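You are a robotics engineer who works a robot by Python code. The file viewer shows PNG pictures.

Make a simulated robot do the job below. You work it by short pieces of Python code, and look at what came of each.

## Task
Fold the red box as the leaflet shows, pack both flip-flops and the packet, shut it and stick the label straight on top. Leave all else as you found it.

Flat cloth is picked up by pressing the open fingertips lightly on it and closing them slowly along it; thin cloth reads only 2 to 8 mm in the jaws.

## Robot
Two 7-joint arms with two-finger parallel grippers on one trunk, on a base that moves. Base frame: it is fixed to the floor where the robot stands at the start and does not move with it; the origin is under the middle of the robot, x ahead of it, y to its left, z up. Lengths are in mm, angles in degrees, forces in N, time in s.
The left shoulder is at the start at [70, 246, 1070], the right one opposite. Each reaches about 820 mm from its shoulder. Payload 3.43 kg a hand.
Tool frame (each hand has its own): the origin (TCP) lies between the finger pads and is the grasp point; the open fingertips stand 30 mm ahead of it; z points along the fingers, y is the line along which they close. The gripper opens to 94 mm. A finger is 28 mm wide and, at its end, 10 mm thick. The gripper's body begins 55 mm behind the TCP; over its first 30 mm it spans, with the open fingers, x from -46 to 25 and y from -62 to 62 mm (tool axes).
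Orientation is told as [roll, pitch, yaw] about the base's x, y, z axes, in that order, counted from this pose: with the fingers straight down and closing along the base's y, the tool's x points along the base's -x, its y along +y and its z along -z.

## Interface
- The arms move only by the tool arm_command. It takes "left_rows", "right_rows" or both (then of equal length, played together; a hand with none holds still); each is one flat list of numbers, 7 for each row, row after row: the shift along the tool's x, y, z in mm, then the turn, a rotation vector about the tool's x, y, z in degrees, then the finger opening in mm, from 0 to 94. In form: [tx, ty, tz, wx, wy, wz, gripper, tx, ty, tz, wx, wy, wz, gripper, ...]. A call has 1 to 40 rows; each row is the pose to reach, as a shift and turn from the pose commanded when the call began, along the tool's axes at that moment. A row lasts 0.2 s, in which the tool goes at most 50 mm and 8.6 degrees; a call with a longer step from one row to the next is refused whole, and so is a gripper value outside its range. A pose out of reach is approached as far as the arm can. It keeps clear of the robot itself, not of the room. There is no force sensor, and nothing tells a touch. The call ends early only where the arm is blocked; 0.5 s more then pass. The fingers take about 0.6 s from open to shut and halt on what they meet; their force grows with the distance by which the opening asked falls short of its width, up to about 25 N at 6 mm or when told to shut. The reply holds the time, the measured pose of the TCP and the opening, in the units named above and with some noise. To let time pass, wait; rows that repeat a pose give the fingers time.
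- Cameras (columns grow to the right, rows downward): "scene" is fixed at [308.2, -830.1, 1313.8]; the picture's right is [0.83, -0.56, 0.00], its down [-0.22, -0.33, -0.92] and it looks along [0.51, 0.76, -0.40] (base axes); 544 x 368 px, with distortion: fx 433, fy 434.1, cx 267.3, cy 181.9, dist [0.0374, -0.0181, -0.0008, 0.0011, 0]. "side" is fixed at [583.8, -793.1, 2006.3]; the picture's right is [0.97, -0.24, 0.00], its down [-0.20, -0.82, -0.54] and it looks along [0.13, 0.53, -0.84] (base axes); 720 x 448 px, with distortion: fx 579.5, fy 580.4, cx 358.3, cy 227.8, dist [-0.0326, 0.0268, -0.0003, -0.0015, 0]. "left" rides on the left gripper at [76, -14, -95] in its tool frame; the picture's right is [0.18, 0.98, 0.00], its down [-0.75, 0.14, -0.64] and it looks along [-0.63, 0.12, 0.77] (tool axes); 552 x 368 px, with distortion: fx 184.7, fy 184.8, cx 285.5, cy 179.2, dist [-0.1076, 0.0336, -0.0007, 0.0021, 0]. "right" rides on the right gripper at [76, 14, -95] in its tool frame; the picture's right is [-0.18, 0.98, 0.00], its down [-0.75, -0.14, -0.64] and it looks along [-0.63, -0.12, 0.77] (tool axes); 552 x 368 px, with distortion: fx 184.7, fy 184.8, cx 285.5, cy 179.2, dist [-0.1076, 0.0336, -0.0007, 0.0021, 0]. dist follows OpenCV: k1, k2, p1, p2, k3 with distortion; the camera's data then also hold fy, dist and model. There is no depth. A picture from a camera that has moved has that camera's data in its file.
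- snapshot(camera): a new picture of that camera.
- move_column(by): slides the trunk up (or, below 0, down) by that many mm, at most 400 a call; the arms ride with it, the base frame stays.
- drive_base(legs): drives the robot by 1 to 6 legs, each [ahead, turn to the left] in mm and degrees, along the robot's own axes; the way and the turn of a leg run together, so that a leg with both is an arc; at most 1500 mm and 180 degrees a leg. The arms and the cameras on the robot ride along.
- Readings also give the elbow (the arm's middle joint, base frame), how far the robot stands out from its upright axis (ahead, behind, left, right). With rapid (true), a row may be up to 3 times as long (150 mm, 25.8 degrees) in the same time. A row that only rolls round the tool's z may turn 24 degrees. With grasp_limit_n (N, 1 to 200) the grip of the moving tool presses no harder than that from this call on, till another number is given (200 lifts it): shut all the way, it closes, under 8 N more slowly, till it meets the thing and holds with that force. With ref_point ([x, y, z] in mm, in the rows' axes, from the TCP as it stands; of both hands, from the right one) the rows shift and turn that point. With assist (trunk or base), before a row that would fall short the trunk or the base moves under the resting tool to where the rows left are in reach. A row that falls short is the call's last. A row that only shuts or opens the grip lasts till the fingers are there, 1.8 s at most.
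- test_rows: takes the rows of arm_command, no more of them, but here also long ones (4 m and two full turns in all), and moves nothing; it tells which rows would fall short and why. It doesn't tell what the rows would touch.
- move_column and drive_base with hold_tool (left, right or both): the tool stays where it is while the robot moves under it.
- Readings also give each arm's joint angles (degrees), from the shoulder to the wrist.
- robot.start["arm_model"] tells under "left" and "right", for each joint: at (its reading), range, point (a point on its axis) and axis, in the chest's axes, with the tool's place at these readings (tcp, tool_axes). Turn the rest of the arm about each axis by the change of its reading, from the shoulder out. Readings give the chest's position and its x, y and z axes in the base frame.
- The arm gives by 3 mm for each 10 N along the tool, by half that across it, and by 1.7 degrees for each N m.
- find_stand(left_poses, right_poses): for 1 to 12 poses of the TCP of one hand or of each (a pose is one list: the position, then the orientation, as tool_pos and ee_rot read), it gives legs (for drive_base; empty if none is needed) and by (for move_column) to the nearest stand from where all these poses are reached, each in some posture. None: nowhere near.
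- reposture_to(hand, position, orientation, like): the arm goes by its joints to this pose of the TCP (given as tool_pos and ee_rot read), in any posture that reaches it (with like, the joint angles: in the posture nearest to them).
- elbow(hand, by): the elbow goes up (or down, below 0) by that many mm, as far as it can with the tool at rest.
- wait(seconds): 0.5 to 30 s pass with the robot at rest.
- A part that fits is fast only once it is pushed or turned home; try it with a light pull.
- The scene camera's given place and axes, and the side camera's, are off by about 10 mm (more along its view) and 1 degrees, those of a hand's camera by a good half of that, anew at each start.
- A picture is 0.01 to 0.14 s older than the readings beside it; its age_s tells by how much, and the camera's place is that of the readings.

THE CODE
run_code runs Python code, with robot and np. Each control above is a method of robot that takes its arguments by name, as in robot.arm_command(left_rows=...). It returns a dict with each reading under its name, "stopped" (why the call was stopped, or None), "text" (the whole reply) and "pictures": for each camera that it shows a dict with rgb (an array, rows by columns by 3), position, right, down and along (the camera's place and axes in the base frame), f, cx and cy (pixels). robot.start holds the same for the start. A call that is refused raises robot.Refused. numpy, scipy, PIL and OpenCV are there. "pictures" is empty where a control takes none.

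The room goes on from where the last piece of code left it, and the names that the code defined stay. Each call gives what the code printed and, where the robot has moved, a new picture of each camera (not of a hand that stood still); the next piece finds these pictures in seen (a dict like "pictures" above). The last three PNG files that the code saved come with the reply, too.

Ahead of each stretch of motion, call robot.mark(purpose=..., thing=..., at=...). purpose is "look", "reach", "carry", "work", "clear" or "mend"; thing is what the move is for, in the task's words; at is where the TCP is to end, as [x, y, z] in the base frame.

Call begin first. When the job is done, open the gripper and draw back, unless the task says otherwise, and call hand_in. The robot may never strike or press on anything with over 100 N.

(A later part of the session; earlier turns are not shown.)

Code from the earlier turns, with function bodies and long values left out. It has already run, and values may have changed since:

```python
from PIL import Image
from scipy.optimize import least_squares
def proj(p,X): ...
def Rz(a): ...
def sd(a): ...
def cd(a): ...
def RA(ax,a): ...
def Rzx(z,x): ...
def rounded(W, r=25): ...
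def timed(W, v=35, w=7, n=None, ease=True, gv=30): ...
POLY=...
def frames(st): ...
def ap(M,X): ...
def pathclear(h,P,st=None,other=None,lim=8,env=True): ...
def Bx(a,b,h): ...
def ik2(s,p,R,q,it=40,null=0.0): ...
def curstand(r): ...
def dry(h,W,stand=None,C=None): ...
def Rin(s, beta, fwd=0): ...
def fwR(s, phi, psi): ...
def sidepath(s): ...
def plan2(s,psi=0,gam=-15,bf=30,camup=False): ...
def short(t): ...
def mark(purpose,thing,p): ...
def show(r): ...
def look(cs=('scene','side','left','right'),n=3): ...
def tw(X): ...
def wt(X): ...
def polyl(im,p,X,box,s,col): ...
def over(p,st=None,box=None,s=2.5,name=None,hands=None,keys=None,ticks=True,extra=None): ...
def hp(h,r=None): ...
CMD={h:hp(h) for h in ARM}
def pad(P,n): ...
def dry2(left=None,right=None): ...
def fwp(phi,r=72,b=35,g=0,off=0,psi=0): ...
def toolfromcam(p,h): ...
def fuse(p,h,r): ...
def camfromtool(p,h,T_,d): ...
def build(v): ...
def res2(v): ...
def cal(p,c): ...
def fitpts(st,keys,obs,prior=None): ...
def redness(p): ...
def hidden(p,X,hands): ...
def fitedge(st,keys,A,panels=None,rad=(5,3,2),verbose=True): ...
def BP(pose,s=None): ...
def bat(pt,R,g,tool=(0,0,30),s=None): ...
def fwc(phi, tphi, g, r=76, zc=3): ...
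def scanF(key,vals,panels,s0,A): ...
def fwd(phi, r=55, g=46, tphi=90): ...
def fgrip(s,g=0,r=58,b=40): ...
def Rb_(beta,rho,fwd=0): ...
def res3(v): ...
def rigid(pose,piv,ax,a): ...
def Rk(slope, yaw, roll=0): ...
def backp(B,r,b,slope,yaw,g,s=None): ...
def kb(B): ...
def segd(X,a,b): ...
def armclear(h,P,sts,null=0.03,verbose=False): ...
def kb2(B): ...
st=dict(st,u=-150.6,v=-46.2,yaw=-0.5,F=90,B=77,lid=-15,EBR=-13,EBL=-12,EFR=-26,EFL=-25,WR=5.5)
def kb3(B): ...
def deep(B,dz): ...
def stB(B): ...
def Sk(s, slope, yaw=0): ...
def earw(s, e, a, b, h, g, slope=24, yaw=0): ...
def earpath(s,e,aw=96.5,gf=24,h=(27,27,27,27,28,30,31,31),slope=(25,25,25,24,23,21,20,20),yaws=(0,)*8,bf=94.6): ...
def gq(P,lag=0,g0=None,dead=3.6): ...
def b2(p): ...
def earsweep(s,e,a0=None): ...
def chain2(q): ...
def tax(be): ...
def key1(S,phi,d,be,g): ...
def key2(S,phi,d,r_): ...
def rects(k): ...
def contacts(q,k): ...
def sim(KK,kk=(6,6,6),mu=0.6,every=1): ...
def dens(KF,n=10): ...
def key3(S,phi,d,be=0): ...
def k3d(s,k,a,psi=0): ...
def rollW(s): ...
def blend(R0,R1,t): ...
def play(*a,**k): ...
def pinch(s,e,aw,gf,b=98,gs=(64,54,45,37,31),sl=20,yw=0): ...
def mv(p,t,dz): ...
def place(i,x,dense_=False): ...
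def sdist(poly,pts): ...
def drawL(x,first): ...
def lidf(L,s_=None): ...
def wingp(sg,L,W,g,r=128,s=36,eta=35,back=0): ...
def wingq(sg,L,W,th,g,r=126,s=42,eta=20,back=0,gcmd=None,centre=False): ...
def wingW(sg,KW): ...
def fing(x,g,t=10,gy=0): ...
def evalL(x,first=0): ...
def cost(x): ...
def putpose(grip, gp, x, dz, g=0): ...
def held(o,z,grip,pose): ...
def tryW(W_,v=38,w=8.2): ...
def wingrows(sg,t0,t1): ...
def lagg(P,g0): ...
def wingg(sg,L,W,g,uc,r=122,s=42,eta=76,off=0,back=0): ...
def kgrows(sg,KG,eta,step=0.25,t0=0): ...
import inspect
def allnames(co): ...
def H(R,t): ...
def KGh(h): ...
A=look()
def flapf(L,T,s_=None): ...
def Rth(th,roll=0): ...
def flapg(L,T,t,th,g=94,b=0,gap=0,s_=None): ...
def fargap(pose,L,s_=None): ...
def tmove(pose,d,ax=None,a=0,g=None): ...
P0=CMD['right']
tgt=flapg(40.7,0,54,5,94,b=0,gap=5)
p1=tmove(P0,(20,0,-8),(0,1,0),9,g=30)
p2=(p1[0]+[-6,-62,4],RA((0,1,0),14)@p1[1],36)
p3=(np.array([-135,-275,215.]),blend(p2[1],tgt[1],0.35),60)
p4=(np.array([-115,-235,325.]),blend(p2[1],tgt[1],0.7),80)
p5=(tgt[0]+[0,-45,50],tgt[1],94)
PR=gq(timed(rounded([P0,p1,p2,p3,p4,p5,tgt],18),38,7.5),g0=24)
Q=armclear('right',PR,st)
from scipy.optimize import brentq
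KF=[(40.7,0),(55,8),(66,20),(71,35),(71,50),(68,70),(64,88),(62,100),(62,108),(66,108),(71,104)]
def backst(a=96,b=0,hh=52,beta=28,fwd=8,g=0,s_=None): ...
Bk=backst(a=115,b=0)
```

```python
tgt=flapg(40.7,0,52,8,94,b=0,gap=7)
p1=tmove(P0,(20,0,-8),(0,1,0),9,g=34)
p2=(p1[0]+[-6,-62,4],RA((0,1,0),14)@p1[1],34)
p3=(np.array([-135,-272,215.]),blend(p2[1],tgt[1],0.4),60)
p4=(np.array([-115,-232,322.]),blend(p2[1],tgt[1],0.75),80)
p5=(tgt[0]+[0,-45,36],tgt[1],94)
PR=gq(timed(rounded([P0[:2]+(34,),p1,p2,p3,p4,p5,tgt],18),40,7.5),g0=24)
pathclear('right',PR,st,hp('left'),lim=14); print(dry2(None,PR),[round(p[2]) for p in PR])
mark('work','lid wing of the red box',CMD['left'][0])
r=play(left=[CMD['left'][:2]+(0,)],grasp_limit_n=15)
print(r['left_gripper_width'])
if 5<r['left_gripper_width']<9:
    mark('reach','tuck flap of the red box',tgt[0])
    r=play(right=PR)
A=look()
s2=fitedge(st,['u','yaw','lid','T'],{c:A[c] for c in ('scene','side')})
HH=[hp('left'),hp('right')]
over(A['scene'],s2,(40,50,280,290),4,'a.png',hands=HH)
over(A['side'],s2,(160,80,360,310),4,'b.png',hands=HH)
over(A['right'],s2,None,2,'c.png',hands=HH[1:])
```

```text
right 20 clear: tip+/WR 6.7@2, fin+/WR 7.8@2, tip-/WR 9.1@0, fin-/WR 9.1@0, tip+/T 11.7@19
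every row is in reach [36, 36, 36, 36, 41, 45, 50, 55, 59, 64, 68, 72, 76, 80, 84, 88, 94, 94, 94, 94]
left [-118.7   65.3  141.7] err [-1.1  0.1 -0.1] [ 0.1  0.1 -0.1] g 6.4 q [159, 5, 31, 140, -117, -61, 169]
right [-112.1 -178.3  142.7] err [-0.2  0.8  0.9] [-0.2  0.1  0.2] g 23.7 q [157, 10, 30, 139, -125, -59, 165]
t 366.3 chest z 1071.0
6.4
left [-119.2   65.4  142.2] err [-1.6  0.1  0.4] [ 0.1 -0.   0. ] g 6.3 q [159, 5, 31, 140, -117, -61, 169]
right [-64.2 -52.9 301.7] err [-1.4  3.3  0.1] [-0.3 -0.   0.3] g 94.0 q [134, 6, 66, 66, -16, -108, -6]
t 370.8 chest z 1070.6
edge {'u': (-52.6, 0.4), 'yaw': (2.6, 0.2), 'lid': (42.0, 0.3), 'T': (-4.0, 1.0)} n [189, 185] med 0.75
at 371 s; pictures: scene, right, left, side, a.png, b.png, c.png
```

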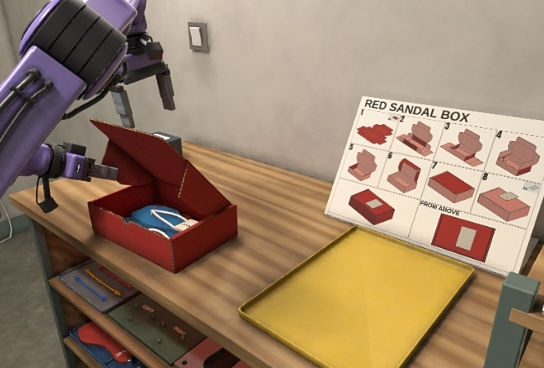

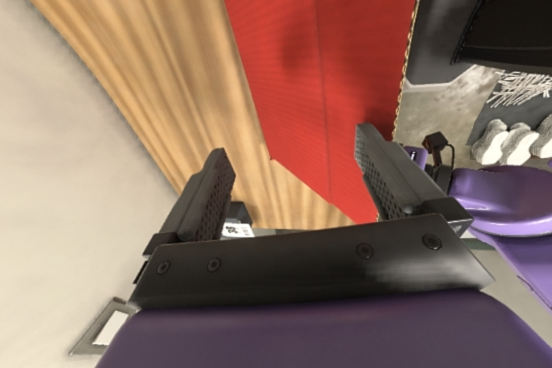

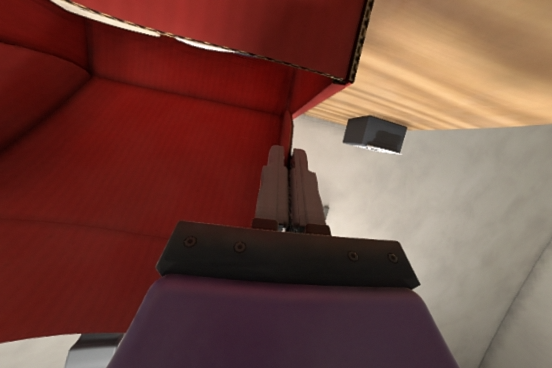

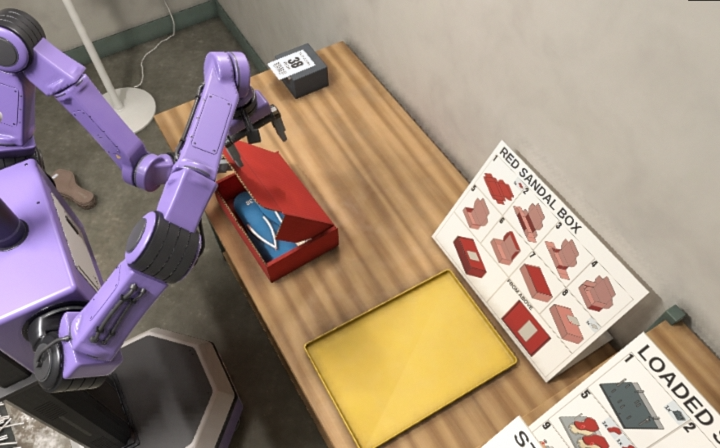

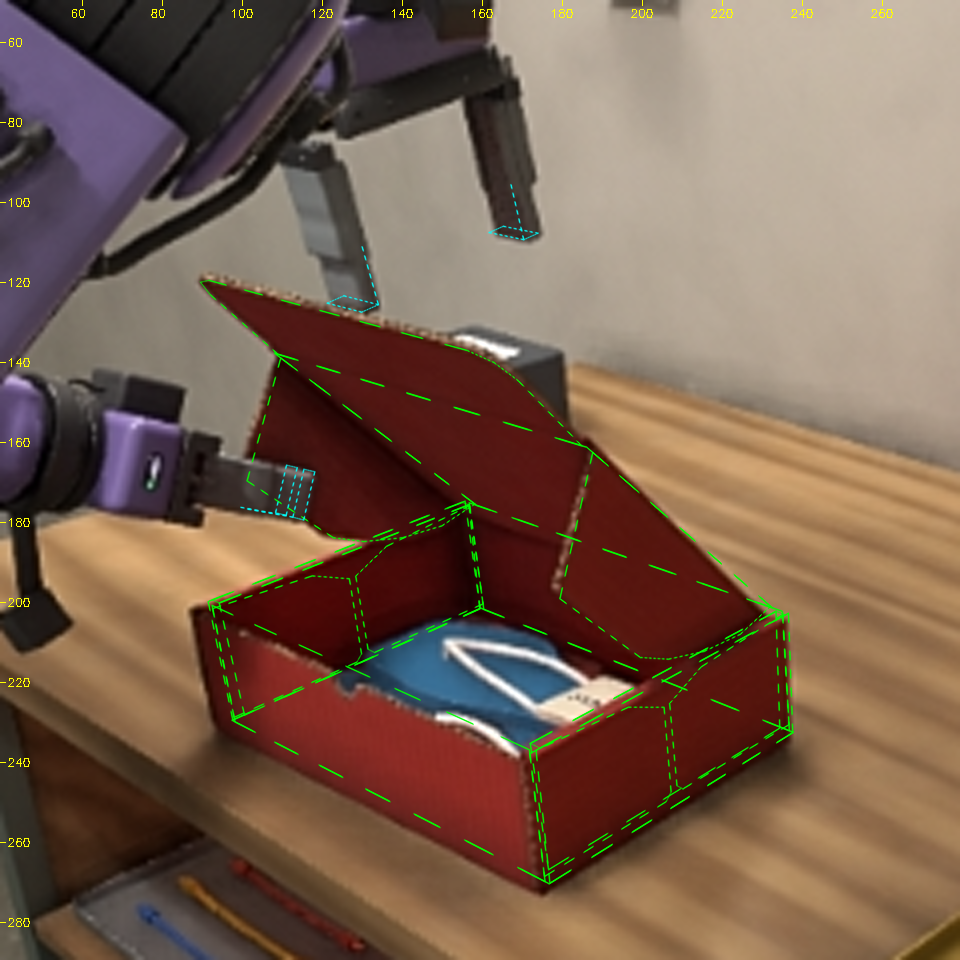

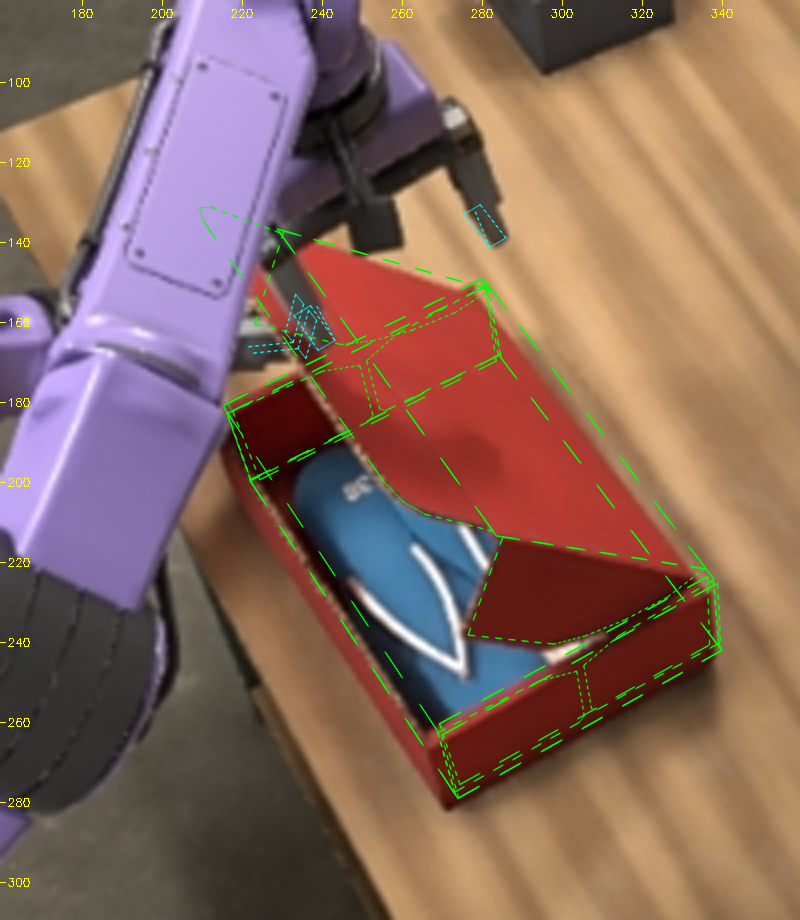

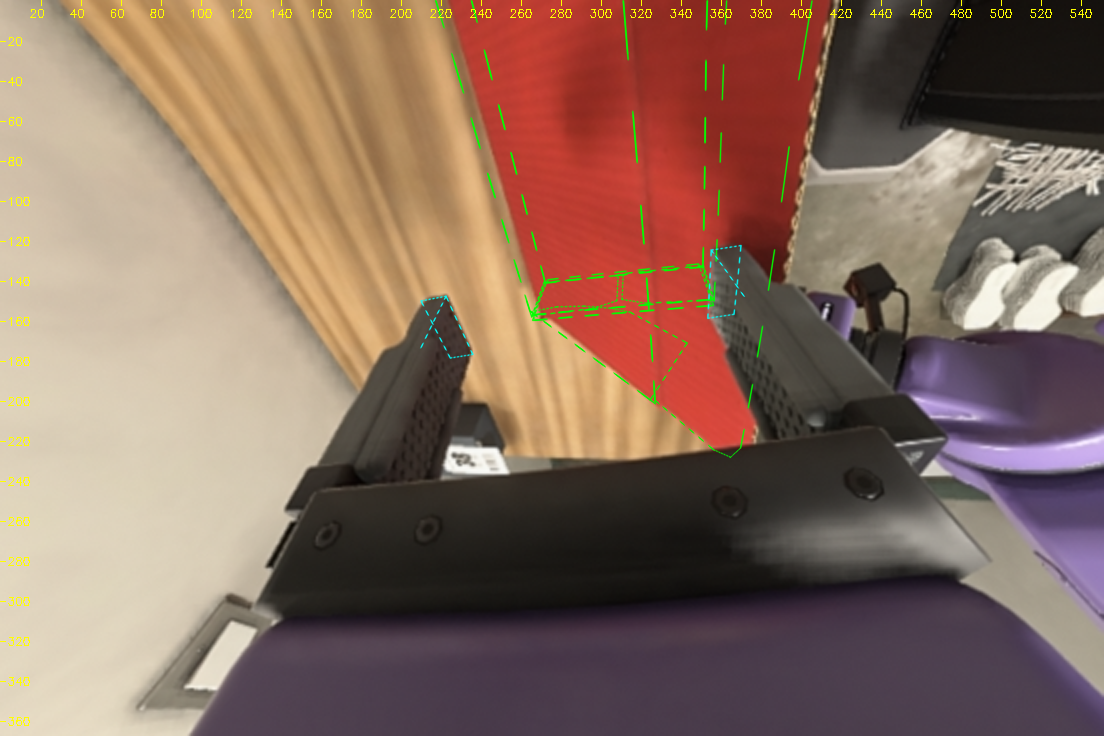

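```python
def fitl(s0,keys,obs,A,verbose=True,pw=0.02):
    def mk(v): s=dict(s0); s.update({k:float(x) for k,x in zip(keys,v)}); return s
    v0=np.array([s0.get(k,0.) for k in keys],float)
    def res(v,split=False):
        M=frames(mk(v)); o=[]
        for c_,uv,k,X0,X1 in obs:
            if X1 is None: o.append(proj(A[c_],tw(ap(M[k],np.array([X0],float))))[0]-uv)
            else:
                q=proj(A[c_],tw(ap(M[k],np.linspace(X0,X1,60)))); i=int(np.clip(np.argmin(np.linalg.norm(q-uv,axis=1)),0,58)); t=q[i+1]-q[i]; t/=np.linalg.norm(t); d=np.array(uv)-q[i]
                o.append(np.array([t[0]*d[1]-t[1]*d[0]]))
        return o if split else np.concatenate(o+[(v-v0)*pw])
    so=least_squares(res,v0,loss='soft_l1',f_scale=1.0)
    if verbose: print({k:round(float(x),1) for k,x in zip(keys,so.x)},[np.round(x,1).tolist() for x in res(so.x,True)])
    return mk(so.x)
over(A['scene'],None,(80,160,250,285),6,'a.png')
over(A['side'],None,(205,135,350,290),6,'b.png')
over(A['right'],st,(200,0,440,240),4,'c.png')
```

```text
at 371 s; pictures: a.png, b.png, c.png
```

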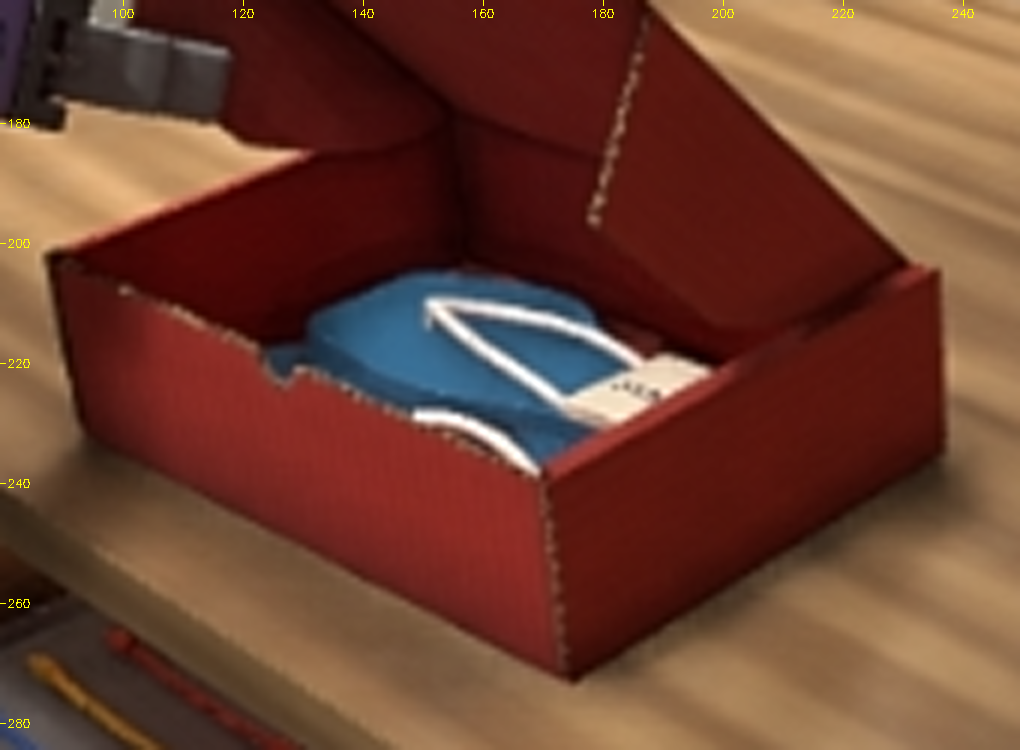

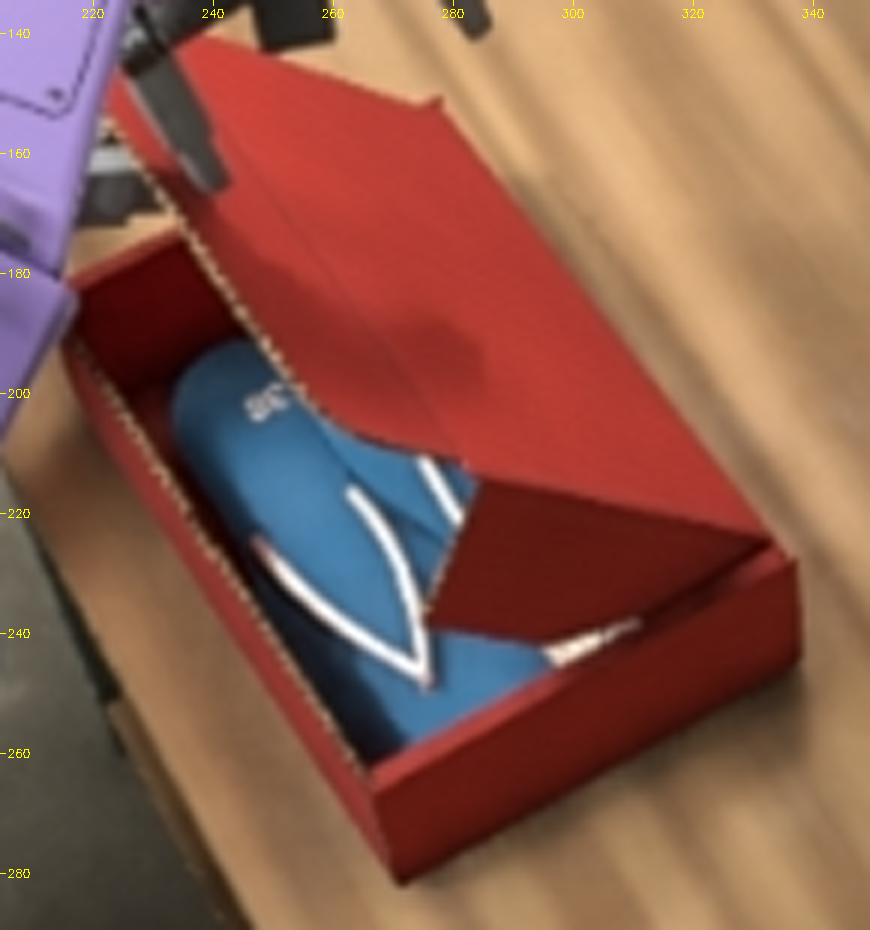

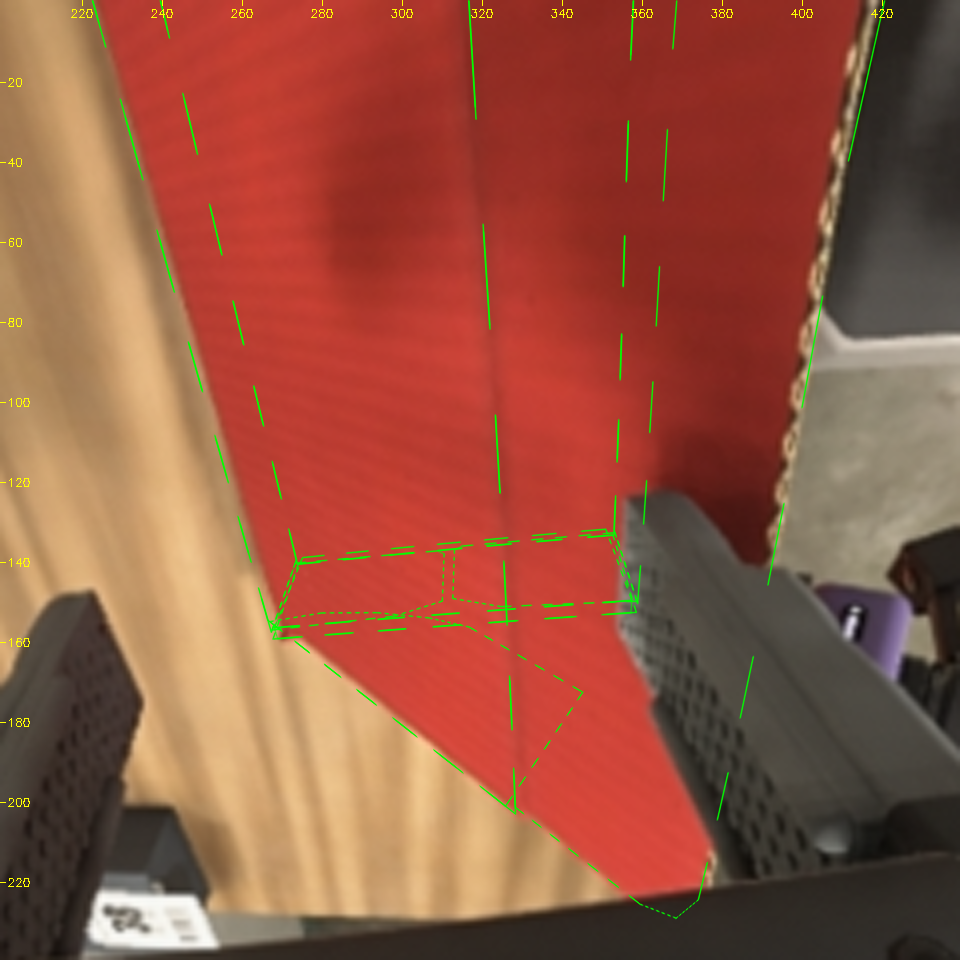

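```python
def sc(X,Y,o=(80,160,6)): return (o[0]+X/o[2]-0.5,o[1]+Y/o[2]-0.5)
S_=(205,135,6); R_=(200,0,4)
obs=[('scene',sc(572,683),'base',(-91.5,-138,-1),None),('scene',sc(945,450),'base',(91.5,-138,-1),None),('scene',sc(938,272),'base',(90.5,-138,77.3),None),
 ('scene',sc(549,483),'base',(-90.5,-138,77.3),None),('scene',sc(46,255),'base',(-91.5,137,76),None),('scene',sc(82,432),'base',(-92,137,-1),None),
 ('side',sc(401,886,S_),'base',(-91.5,-138,-1),None),('side',sc(802,660,S_),'base',(91.5,-138,-1),None),('side',sc(796,561,S_),'base',(90.5,-138,77.3),None),('side',sc(441,97,S_),'base',(90.5,138,77.3),None),
 ('side',sc(377,793,S_),'base',(-90.5,-138,77.3),None),
 ('side',sc(484,479,S_),'lid',(347,-126.5,0),None),
 ('right',sc(104,0,R_),'lid',(167,-126,-1),(167,126,-1)),('right',sc(270,590,R_),'lid',(167,-126,-1),(167,126,-1)),
 ('right',sc(466,40,R_),'lid',(347,-126,-1),(347,126,-1)),('right',sc(517,740,R_),'lid',(347,-126,-1),(347,126,-1)),
 ('right',sc(864,10,R_),'T',(417,-103,0),(417,103,0)),('right',sc(777,540,R_),'T',(417,-103,0),(417,103,0))]
s2=fitl(st,['u','v','yaw','lid','T'],obs,A)
st.update({k:s2[k] for k in ('u','v','yaw','lid','T')})
p,R,g=hp('right'); C,f_,m=flapf(st['lid'],st['T'])
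for y in (47,57): X=b2(p+R@[0,y,30])-C; print('t',round(X@f_,1),'gap',round(X@m-3.4,1),'b',round(X[1],1))
for fw in (0,4,8):
  for be in (25,32):
    Bk=backst(a=110,b=5,hh=56,beta=be,fwd=fw); print(fw,be,np.round(Bk[0]),round(np.linalg.norm(Bk[0]-190*Bk[1][:,2]-[-520,198,252])))
    pathclear('left',[Bk],dict(st,lid=58),lim=12)
```

```text
{'u': -62.4, 'v': -60.3, 'yaw': 3.0, 'lid': 39.4, 'T': -2.6} [[0.1, 0.8], [-0.2, 0.6], [-1.0, -0.7], [0.2, -0.9], [1.0, 0.4], [0.9, 1.1], [0.2, 0.9], [-0.3, 0.7], [-1.0, -0.2], [-0.8, 0.8], [-0.2, -0.3], [-2.2, -0.3], [-2.0], [-0.3], [-0.3], [0.3], [0.4], [-0.8]]
t 51.3 gap 10.1 b 7.8
t 56.1 gap 1.3 b 7.9
0 25 [ 47. -37.  83.] 583
left 1 clear: fin-/B 2.7@0, fin-/lid 2.7@0, tip-/B 8.5@0, tip-/lid 8.7@0
0 32 [ 46. -34.  81.] 576
left 1 clear: fin-/B 2.6@0, fin-/lid 2.7@0, tip-/B 8.4@0, tip-/lid 8.7@0, body/lid 9.3@0
4 25 [ 45. -37.  83.] 570
left 1 clear: fin-/B 1.2@0, fin-/lid 1.2@0, tip-/B 7.2@0, tip-/lid 7.2@0, body/lid 9.7@0
4 32 [ 45. -34.  81.] 564
left 1 clear: fin-/B 1.2@0, fin-/lid 1.2@0, body/lid 3.7@0, tip-/B 7.2@0, tip-/lid 7.2@0
8 25 [ 43. -37.  83.] 557
left 1 clear: fin-/B -0.5@0, fin-/lid -0.5@0, body/lid 3.9@0, tip-/B 5.5@0, tip-/lid 5.5@0
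8 32 [ 43. -34.  81.] 552
left 1 clear: fin-/B -0.5@0, fin-/lid -0.5@0, body/lid -0.3@0, tip-/B 5.5@0, tip-/lid 5.5@0
at 371 s; pictures: none, as the robot has not moved
```

```python
st.update(u=-62,v=-59.5,yaw=2.8,lid=40,T=0)
P0=CMD['left']; Bk=backst(a=111.5,b=5,hh=57,beta=25,fwd=0)
p1=tmove(P0,(20,0,-8),(0,1,0),9,g=34)
p2=(p1[0]+[-6,64,4],RA((0,1,0),14)@p1[1],34)
p3=(np.array([-75,175,150.]),blend(p2[1],Bk[1],0.4),20)
p4=(np.array([55,125,150.]),blend(p2[1],Bk[1],0.85),0)
p5=(Bk[0]+[14,22,28],Bk[1],0)
PL=gq(timed(rounded([P0[:2]+(34,),p1,p2,p3,p4,p5,Bk],20),38,7.5),g0=0)
def fpath(K,step,th=None):
    n=len(K); return [flapg(*[float(np.interp(t,range(n),[k[i] for k in K])) for i in range(4)]) for t in np.arange(step,n-0.999,step)]
K1=[(40,0,52,8),(54,8,53,6),(65,20,55,5)]
PR1=fpath(K1,0.25); n0=len(PL)-len(PR1)-3
PR=[CMD['right']]*n0+PR1+[PR1[-1]]*3
Ls=[40]*n0+list(np.linspace(43,65,len(PR1)))+[65]*3
for p,q in zip(PL,PR): print(np.round(p[0]),round(p[2]),np.round(q[0]))
pathclear('left',PL[:n0+3],st,hp('right'),lim=14)
pathclear('left',PL[n0+3:],dict(st,lid=55),PR[-1],lim=14)
Q=armclear('left',PL,st); print(np.round(Q[::3]).astype(int))
print(dry2(PL,PR))
```

```text
[-124.   64.  137.] 34 [-63. -56. 302.]
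[-134.   72.  129.] 34 [-63. -56. 302.]
[-138.  104.  131.] 34 [-63. -56. 302.]
[-132.  130.  134.] 30 [-63. -56. 302.]
[-120.  142.  137.] 30 [-63. -56. 302.]
[-108.  151.  141.] 24 [-63. -56. 302.]
[-95. 160. 144.] 24 [-63. -56. 302.]
[-82. 168. 148.] 19 [-63. -56. 302.]
[-65. 170. 150.] 19 [-63. -56. 302.]
[-43. 163. 150.] 12 [-82. -60. 288.]
[-21. 154. 150.] 12 [-94. -61. 277.]
[  2. 146. 150.] 5 [-106.  -62.  264.]
[ 24. 137. 150.] 5 [-116.  -62.  251.]
[ 46. 127. 150.] 0 [-125.  -63.  238.]
[ 57.  96. 142.] 0 [-133.  -63.  225.]
[ 58.  61. 133.] 0 [-139.  -63.  211.]
[ 60.  25. 123.] 0 [-145.  -64.  197.]
[ 61. -10. 111.] 0 [-145.  -64.  197.]
[ 53. -29.  94.] 0 [-145.  -64.  197.]
[ 49. -36.  84.] 0 [-145.  -64.  197.]
left 12 clear: fin-/WL 4.8@2, tip-/WL 8.9@1, tip+/WL 13.1@0, fin+/WL 13.8@0
left 8 clear: fin-/B 4.2@7, fin-/lid 4.2@7, tip-/B 10.0@7, tip-/lid 10.2@7
left forearm gap [103, 98, 91, 91, 94, 100, 110, 120, 126, 126, 129, 137, 148, 156, 138, 112, 86, 58, 41, 33] ik err 0.0
[[ 157    9   33  140 -114  -61  163]
 [ 165   28   21  139  -94  -41  112]
 [ 163   44   17  129  -77  -37   57]
 [ 145   53   34  111  -53  -48   12]
 [ 124   43   52   84  -31  -64  -20]
 [ 111   25   60   62  -21  -77  -34]
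 [ 104   11   62   51  -20  -77  -36]]
every row is in reach
at 371 s; pictures: scene, side
```

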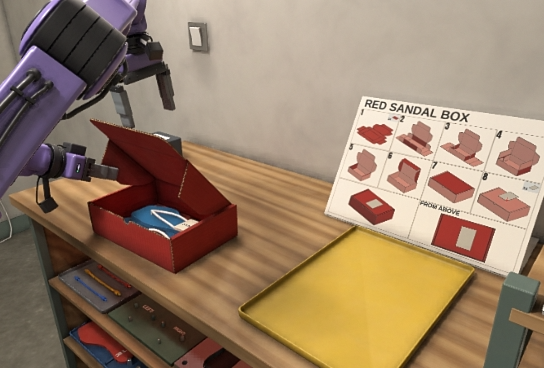

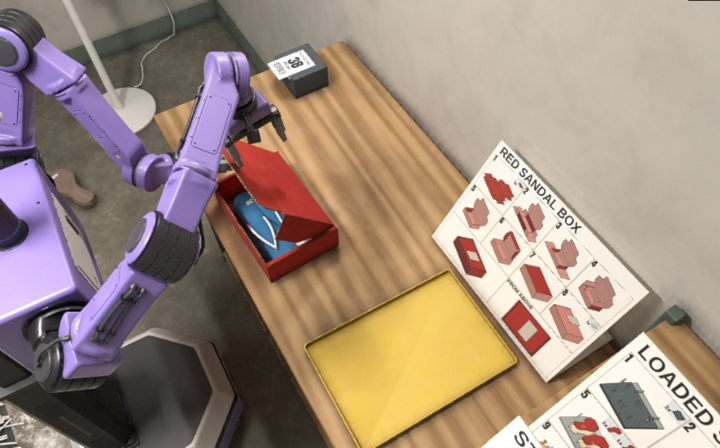

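```python
p1=tmove(P0,(26,0,-10),(0,1,0),10,g=34)
p2=(p1[0]+[-4,66,4],RA((0,1,0),13)@p1[1],34)
PL=gq(timed(rounded([P0[:2]+(34,),p1,p2,p3,p4,p5,Bk],20),38,7.5),g0=0)
K1=[(40,0,52,8),(54,8,53,6),(65,20,55,5)]
PR1=fpath(K1,1/6); hold=flapg(40,0,52,8); n0=5
PR=[hold]*n0+PR1; PR+=[PR[-1]]*(len(PL)-len(PR))
pathclear('left',PL[:n0+1],dict(st,lid=41),hp('right'),lim=14)
pathclear('left',PL[n0+1:n0+7],dict(st,lid=50),PR[n0+4],lim=14)
tx=dry2(PL,PR); print(tx)
if tx.startswith('every'):
    mark('work','tuck flap of the red box',PR[-1][0])
    r=play(left=PL,right=PR)
A=look()
HH=[hp('left'),hp('right')]
s2=fitedge(dict(st,lid=65,T=20),['lid','T'],{c:A[c] for c in ('scene','side')},panels=['T'],rad=(8,5,3))
over(A['scene'],s2,(40,80,280,300),4,'a.png',hands=HH)
over(A['side'],s2,(160,100,360,310),4,'b.png',hands=HH)
Image.fromarray(np.vstack([over(A['left'],s2,None,1.8,hands=HH[:1]),over(A['right'],s2,None,1.8,hands=HH[1:])])).save('c.png')
```

```text
left 6 clear: fin-/WL 6.0@2, tip-/WL 10.3@2, tip+/WL 13.0@0, fin+/WL 13.6@0
left 6 clear: 
every row is in reach
left [ 47.7 -34.7  82.4] err [-0.8  1.7 -1.8] [0.1 0.2 0. ] g 0.0 q [103, 12, 62, 54, -22, -76, -36]
right [-144.1  -62.8  196.2] err [ 0.8  0.8 -1. ] [-0.1 -0.  -0.1] g 93.9 q [134, 16, 65, 98, -28, -89, 1]
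t 375.3 chest z 1070.7
edge {'lid': (68.5, 0.5), 'T': (4.7, 1.8)} n [57, 20] med 0.74
at 375 s; pictures: scene, right, left, side, a.png, b.png, c.png
```

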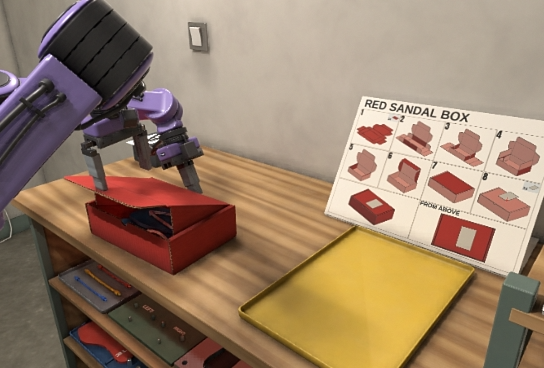

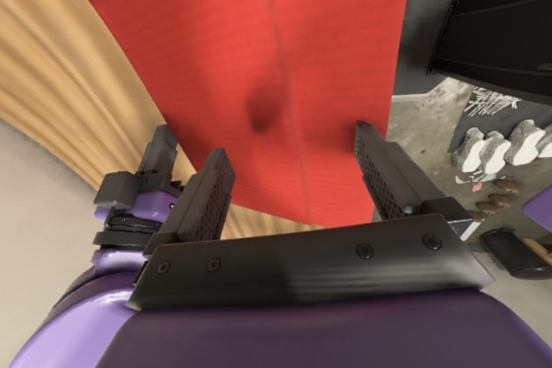

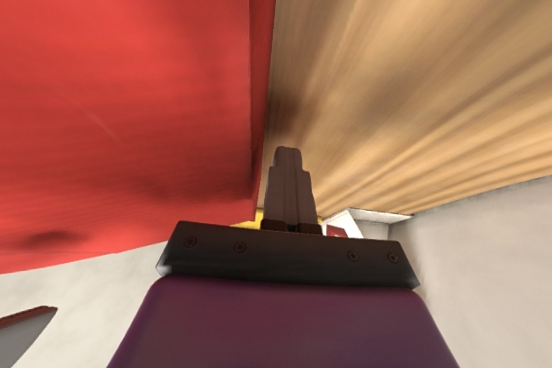

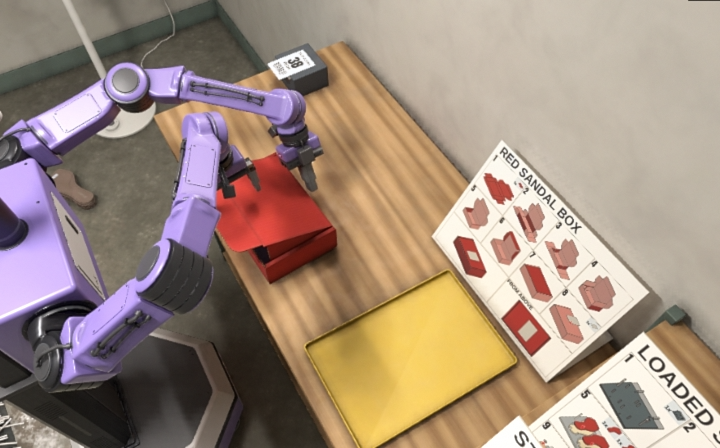

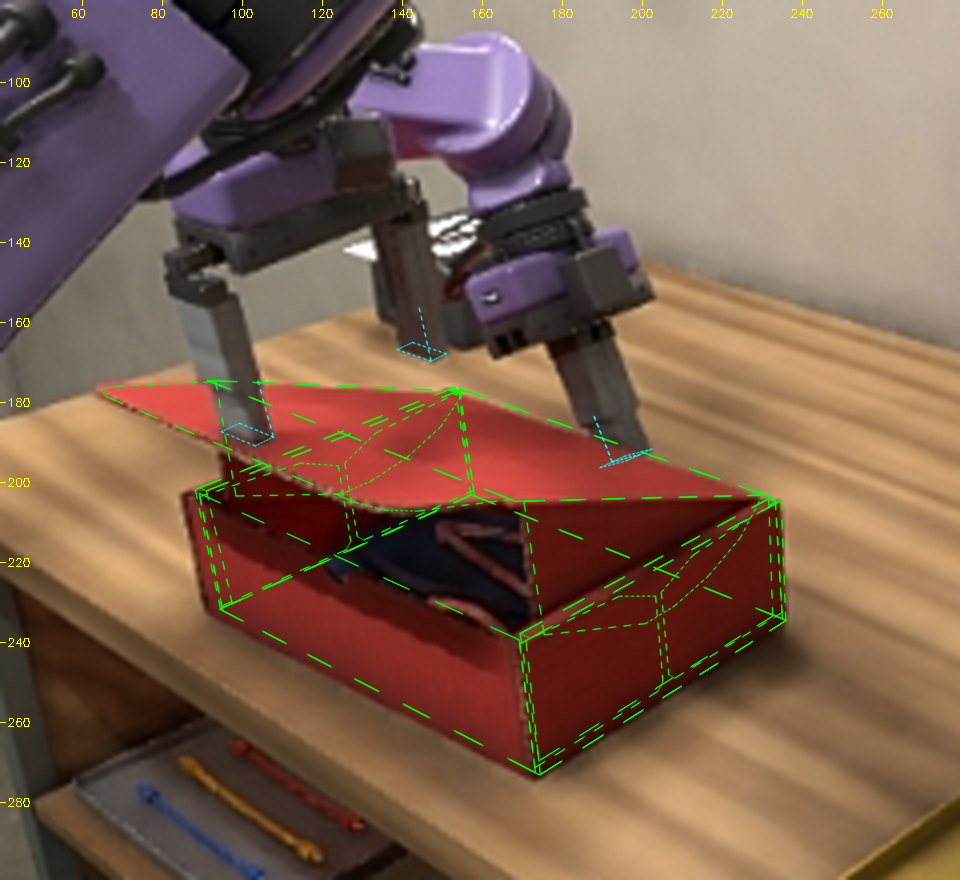

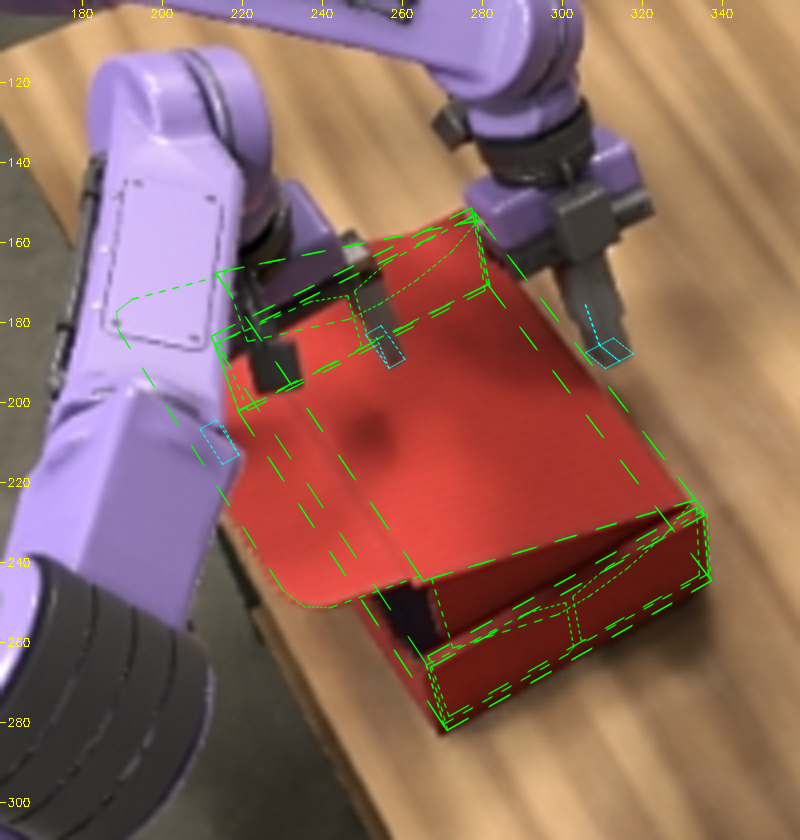

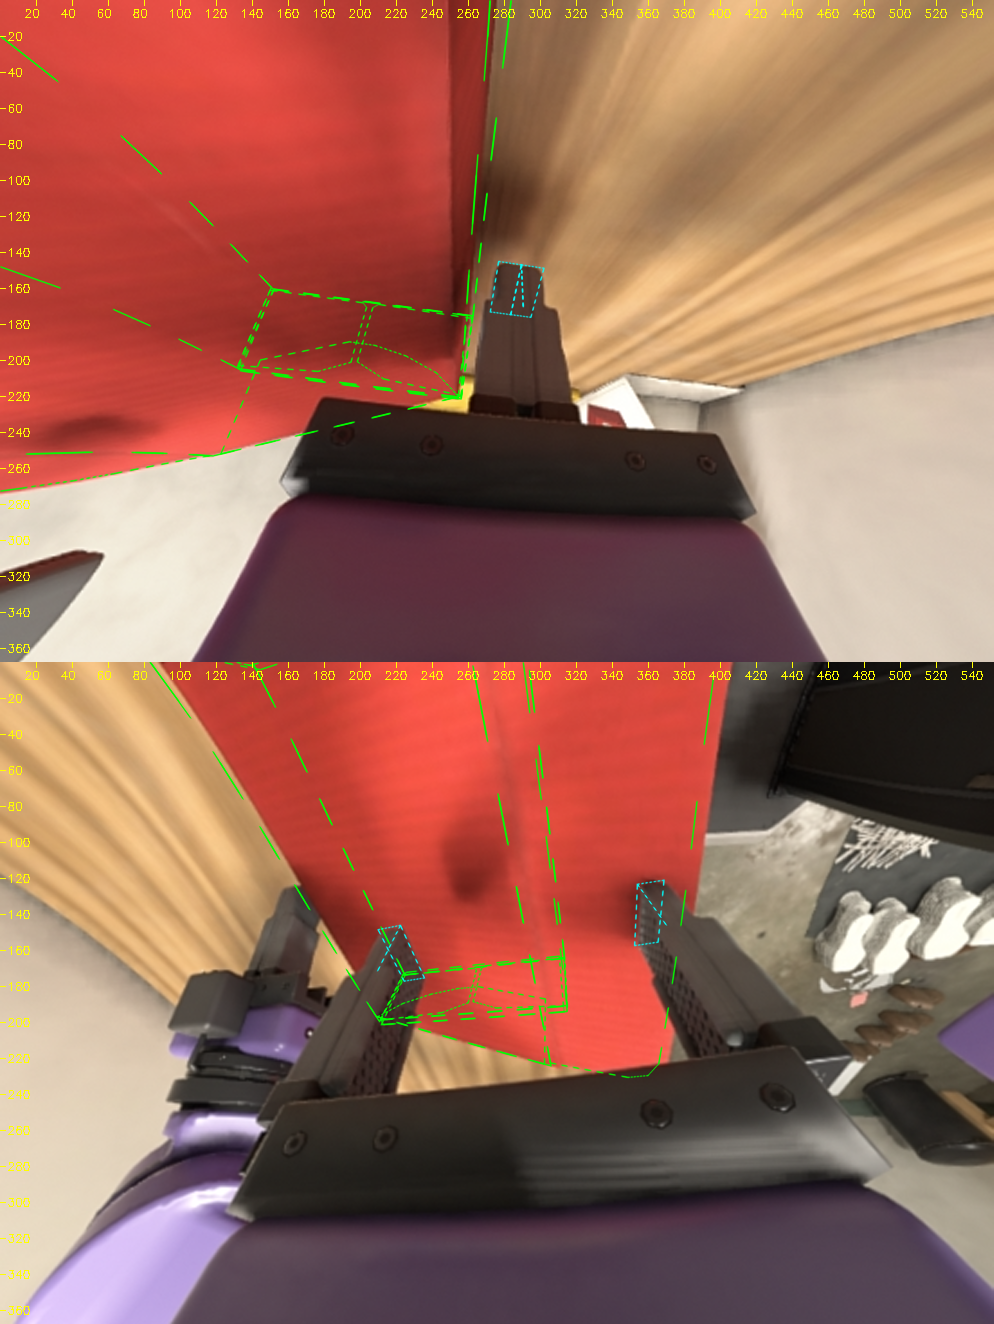

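```python
over(A['scene'],None,(55,160,250,285),5.5,'a.png')
over(A['side'],None,(205,135,350,290),6,'b.png')
Image.fromarray(np.vstack([over(A['left'],None,(200,0,340,240),3)[:, :420].repeat(1,1)])).save('d.png')
Image.fromarray(np.hstack([over(A['right'],None,(80,0,420,240),3),over(A['left'],None,(200,0,340,240),3)])).save('c.png')
print([ (j['range']) for j in robot.start['arm_model']['right']['joints']] if 'joints' in robot.start['arm_model']['right'] else robot.start['arm_model']['right'].keys())
```

```text
dict_keys(['at', 'range', 'point', 'axis', 'slides', 'tcp', 'tool_axes'])
at 375 s; pictures: b.png, d.png, c.png
```

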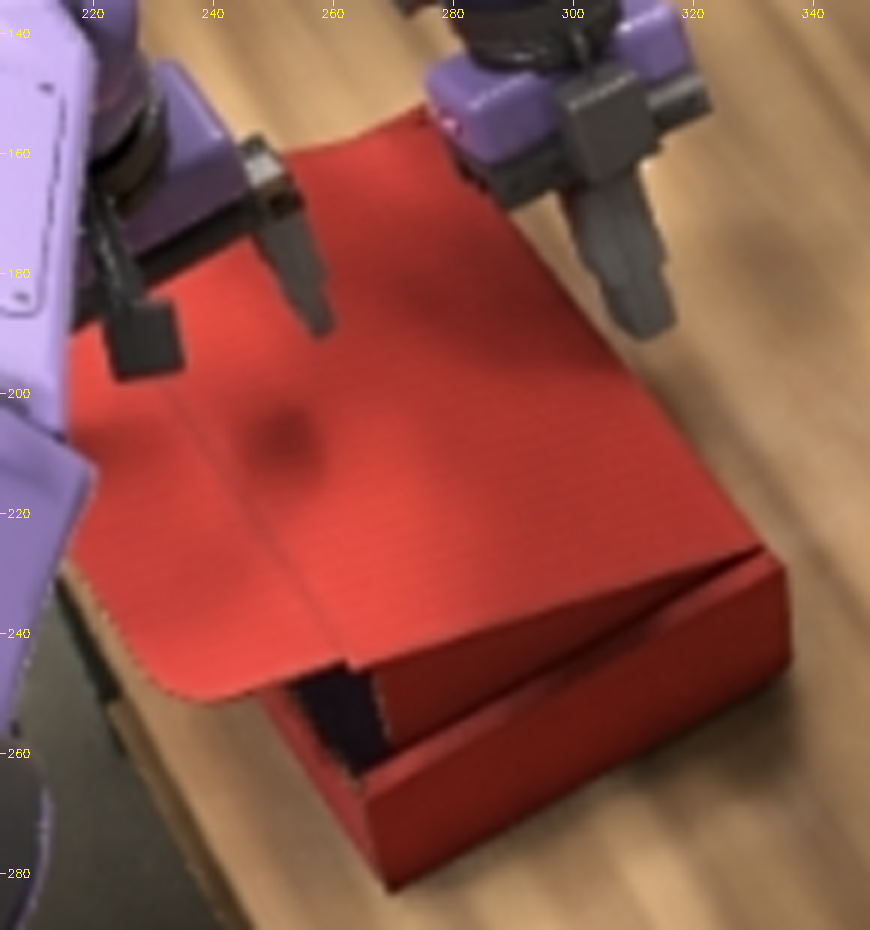

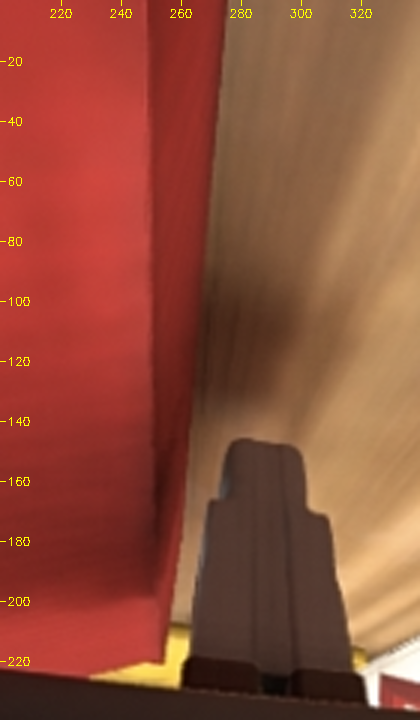

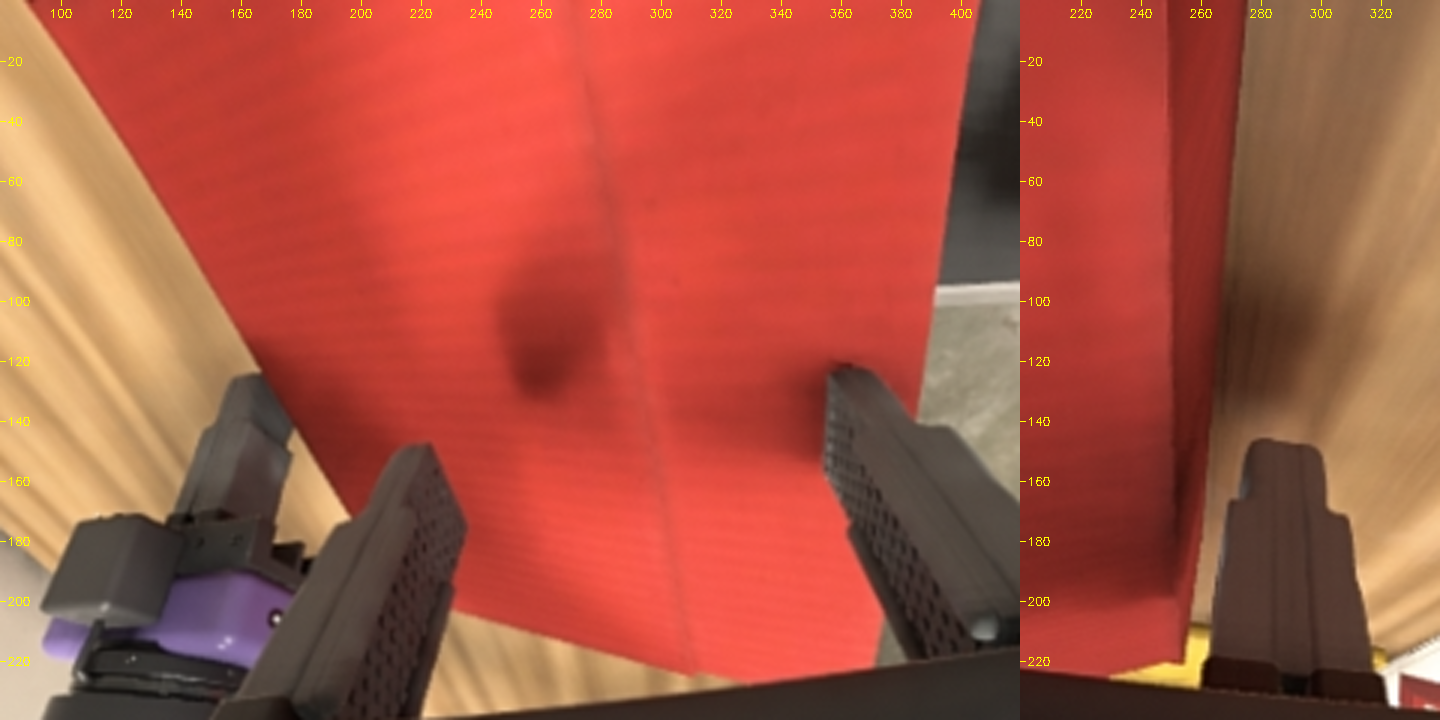

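```python
print(robot.start['arm_model']['right']['range'])
R_=(80,0,3); L_=(200-340,0,3)
obs=[('side',sc(389,893,S_),'base',(-91.5,-138,-1),None),('side',sc(793,666,S_),'base',(91.5,-138,-1),None),('side',sc(787,567,S_),'base',(90.5,-138,77.3),None),
 ('side',sc(364,800,S_),'base',(-90.5,-138,77.3),None),('side',sc(354,671,S_),'lid',(347,-126.5,-1),None),
 ('right',sc(42,0,R_),'lid',(167,-126,-1),(167,126,-1)),('right',sc(351,510,R_),'lid',(167,-126,-1),(167,126,-1)),
 ('right',sc(570,10,R_),'lid',(347,-126,-1),(347,126,-1)),('right',sc(690,670,R_),'lid',(347,-126,-1),(347,126,-1)),
 ('right',sc(979,10,R_),'T',(417,-103,-1),(417,103,-1)),('right',sc(917,410,R_),'T',(417,-103,-1),(417,103,-1)),('right',sc(877,660,R_),'T',(417,-103,-1),(417,103,-1)),
 ('left',sc(1168,10,L_),'B',(167,-126,-1),(167,126,-1)),('left',sc(1174,560,L_),'B',(167,-126,-1),(167,126,-1)),
 ('left',sc(1246,10,L_),'base',(92,-126,-1),(92,137,-1)),('left',sc(1208,450,L_),'base',(92,-126,-1),(92,137,-1))]
s2=fitl(dict(st,lid=68,T=5),['u','v','yaw','lid','T','B'],obs,A)
st.update({k:s2[k] for k in ('u','v','yaw','lid','T','B')})
p,R,g=hp('right'); C,f_,m=flapf(st['lid'],st['T'])
for y in (47,57): X=b2(p+R@[0,y,30])-C; print('t',round(X@f_,1),'gap',round(X@m-3.4,1),'b',round(X[1],1))
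pathclear('left',[hp('left')],st,lim=20)
p,R,g=hp('left'); print([np.round(b2(p+R@[x,y,z]),1).tolist() for x,y,z in ((14,-10,30),(-14,-10,30),(14,10,30),(14,-16,8),(-14,-16,8))])
Image.fromarray(np.hstack([over(A['right'],st,(80,0,420,240),3),over(A['left'],st,(200,0,340,240),3)])).save('c.png')
```

```text
[[-66.0, 170.0], [-23.0, 147.0], [-147.0, 147.0], [2.0, 144.0], [-164.0, 164.0], [-164.0, 164.0], [-172.0, 172.0]]
{'u': -67.2, 'v': -61.1, 'yaw': 3.0, 'lid': 66.8, 'T': 15.1, 'B': 91.4} [[0.5, 1.0], [-0.3, 0.9], [-1.1, -0.1], [0.2, -0.2], [0.1, -1.0], [-4.1], [-1.6], [0.4], [-0.2], [0.2], [0.3], [-1.2], [0.3], [-0.2], [-0.3], [0.2]]
t 46.4 gap 4.1 b 2.5
t 56.1 gap 1.8 b 2.6
left 1 clear: fin-/B 9.9@0, fin-/lid 9.9@0, tip-/B 15.2@0, tip-/lid 15.8@0
[[106.0, 20.5, 49.3], [105.9, -4.9, 61.1], [126.0, 20.4, 49.3], [100.1, 29.8, 69.3], [100.0, 4.4, 81.1]]
at 375 s; pictures: c.png
```

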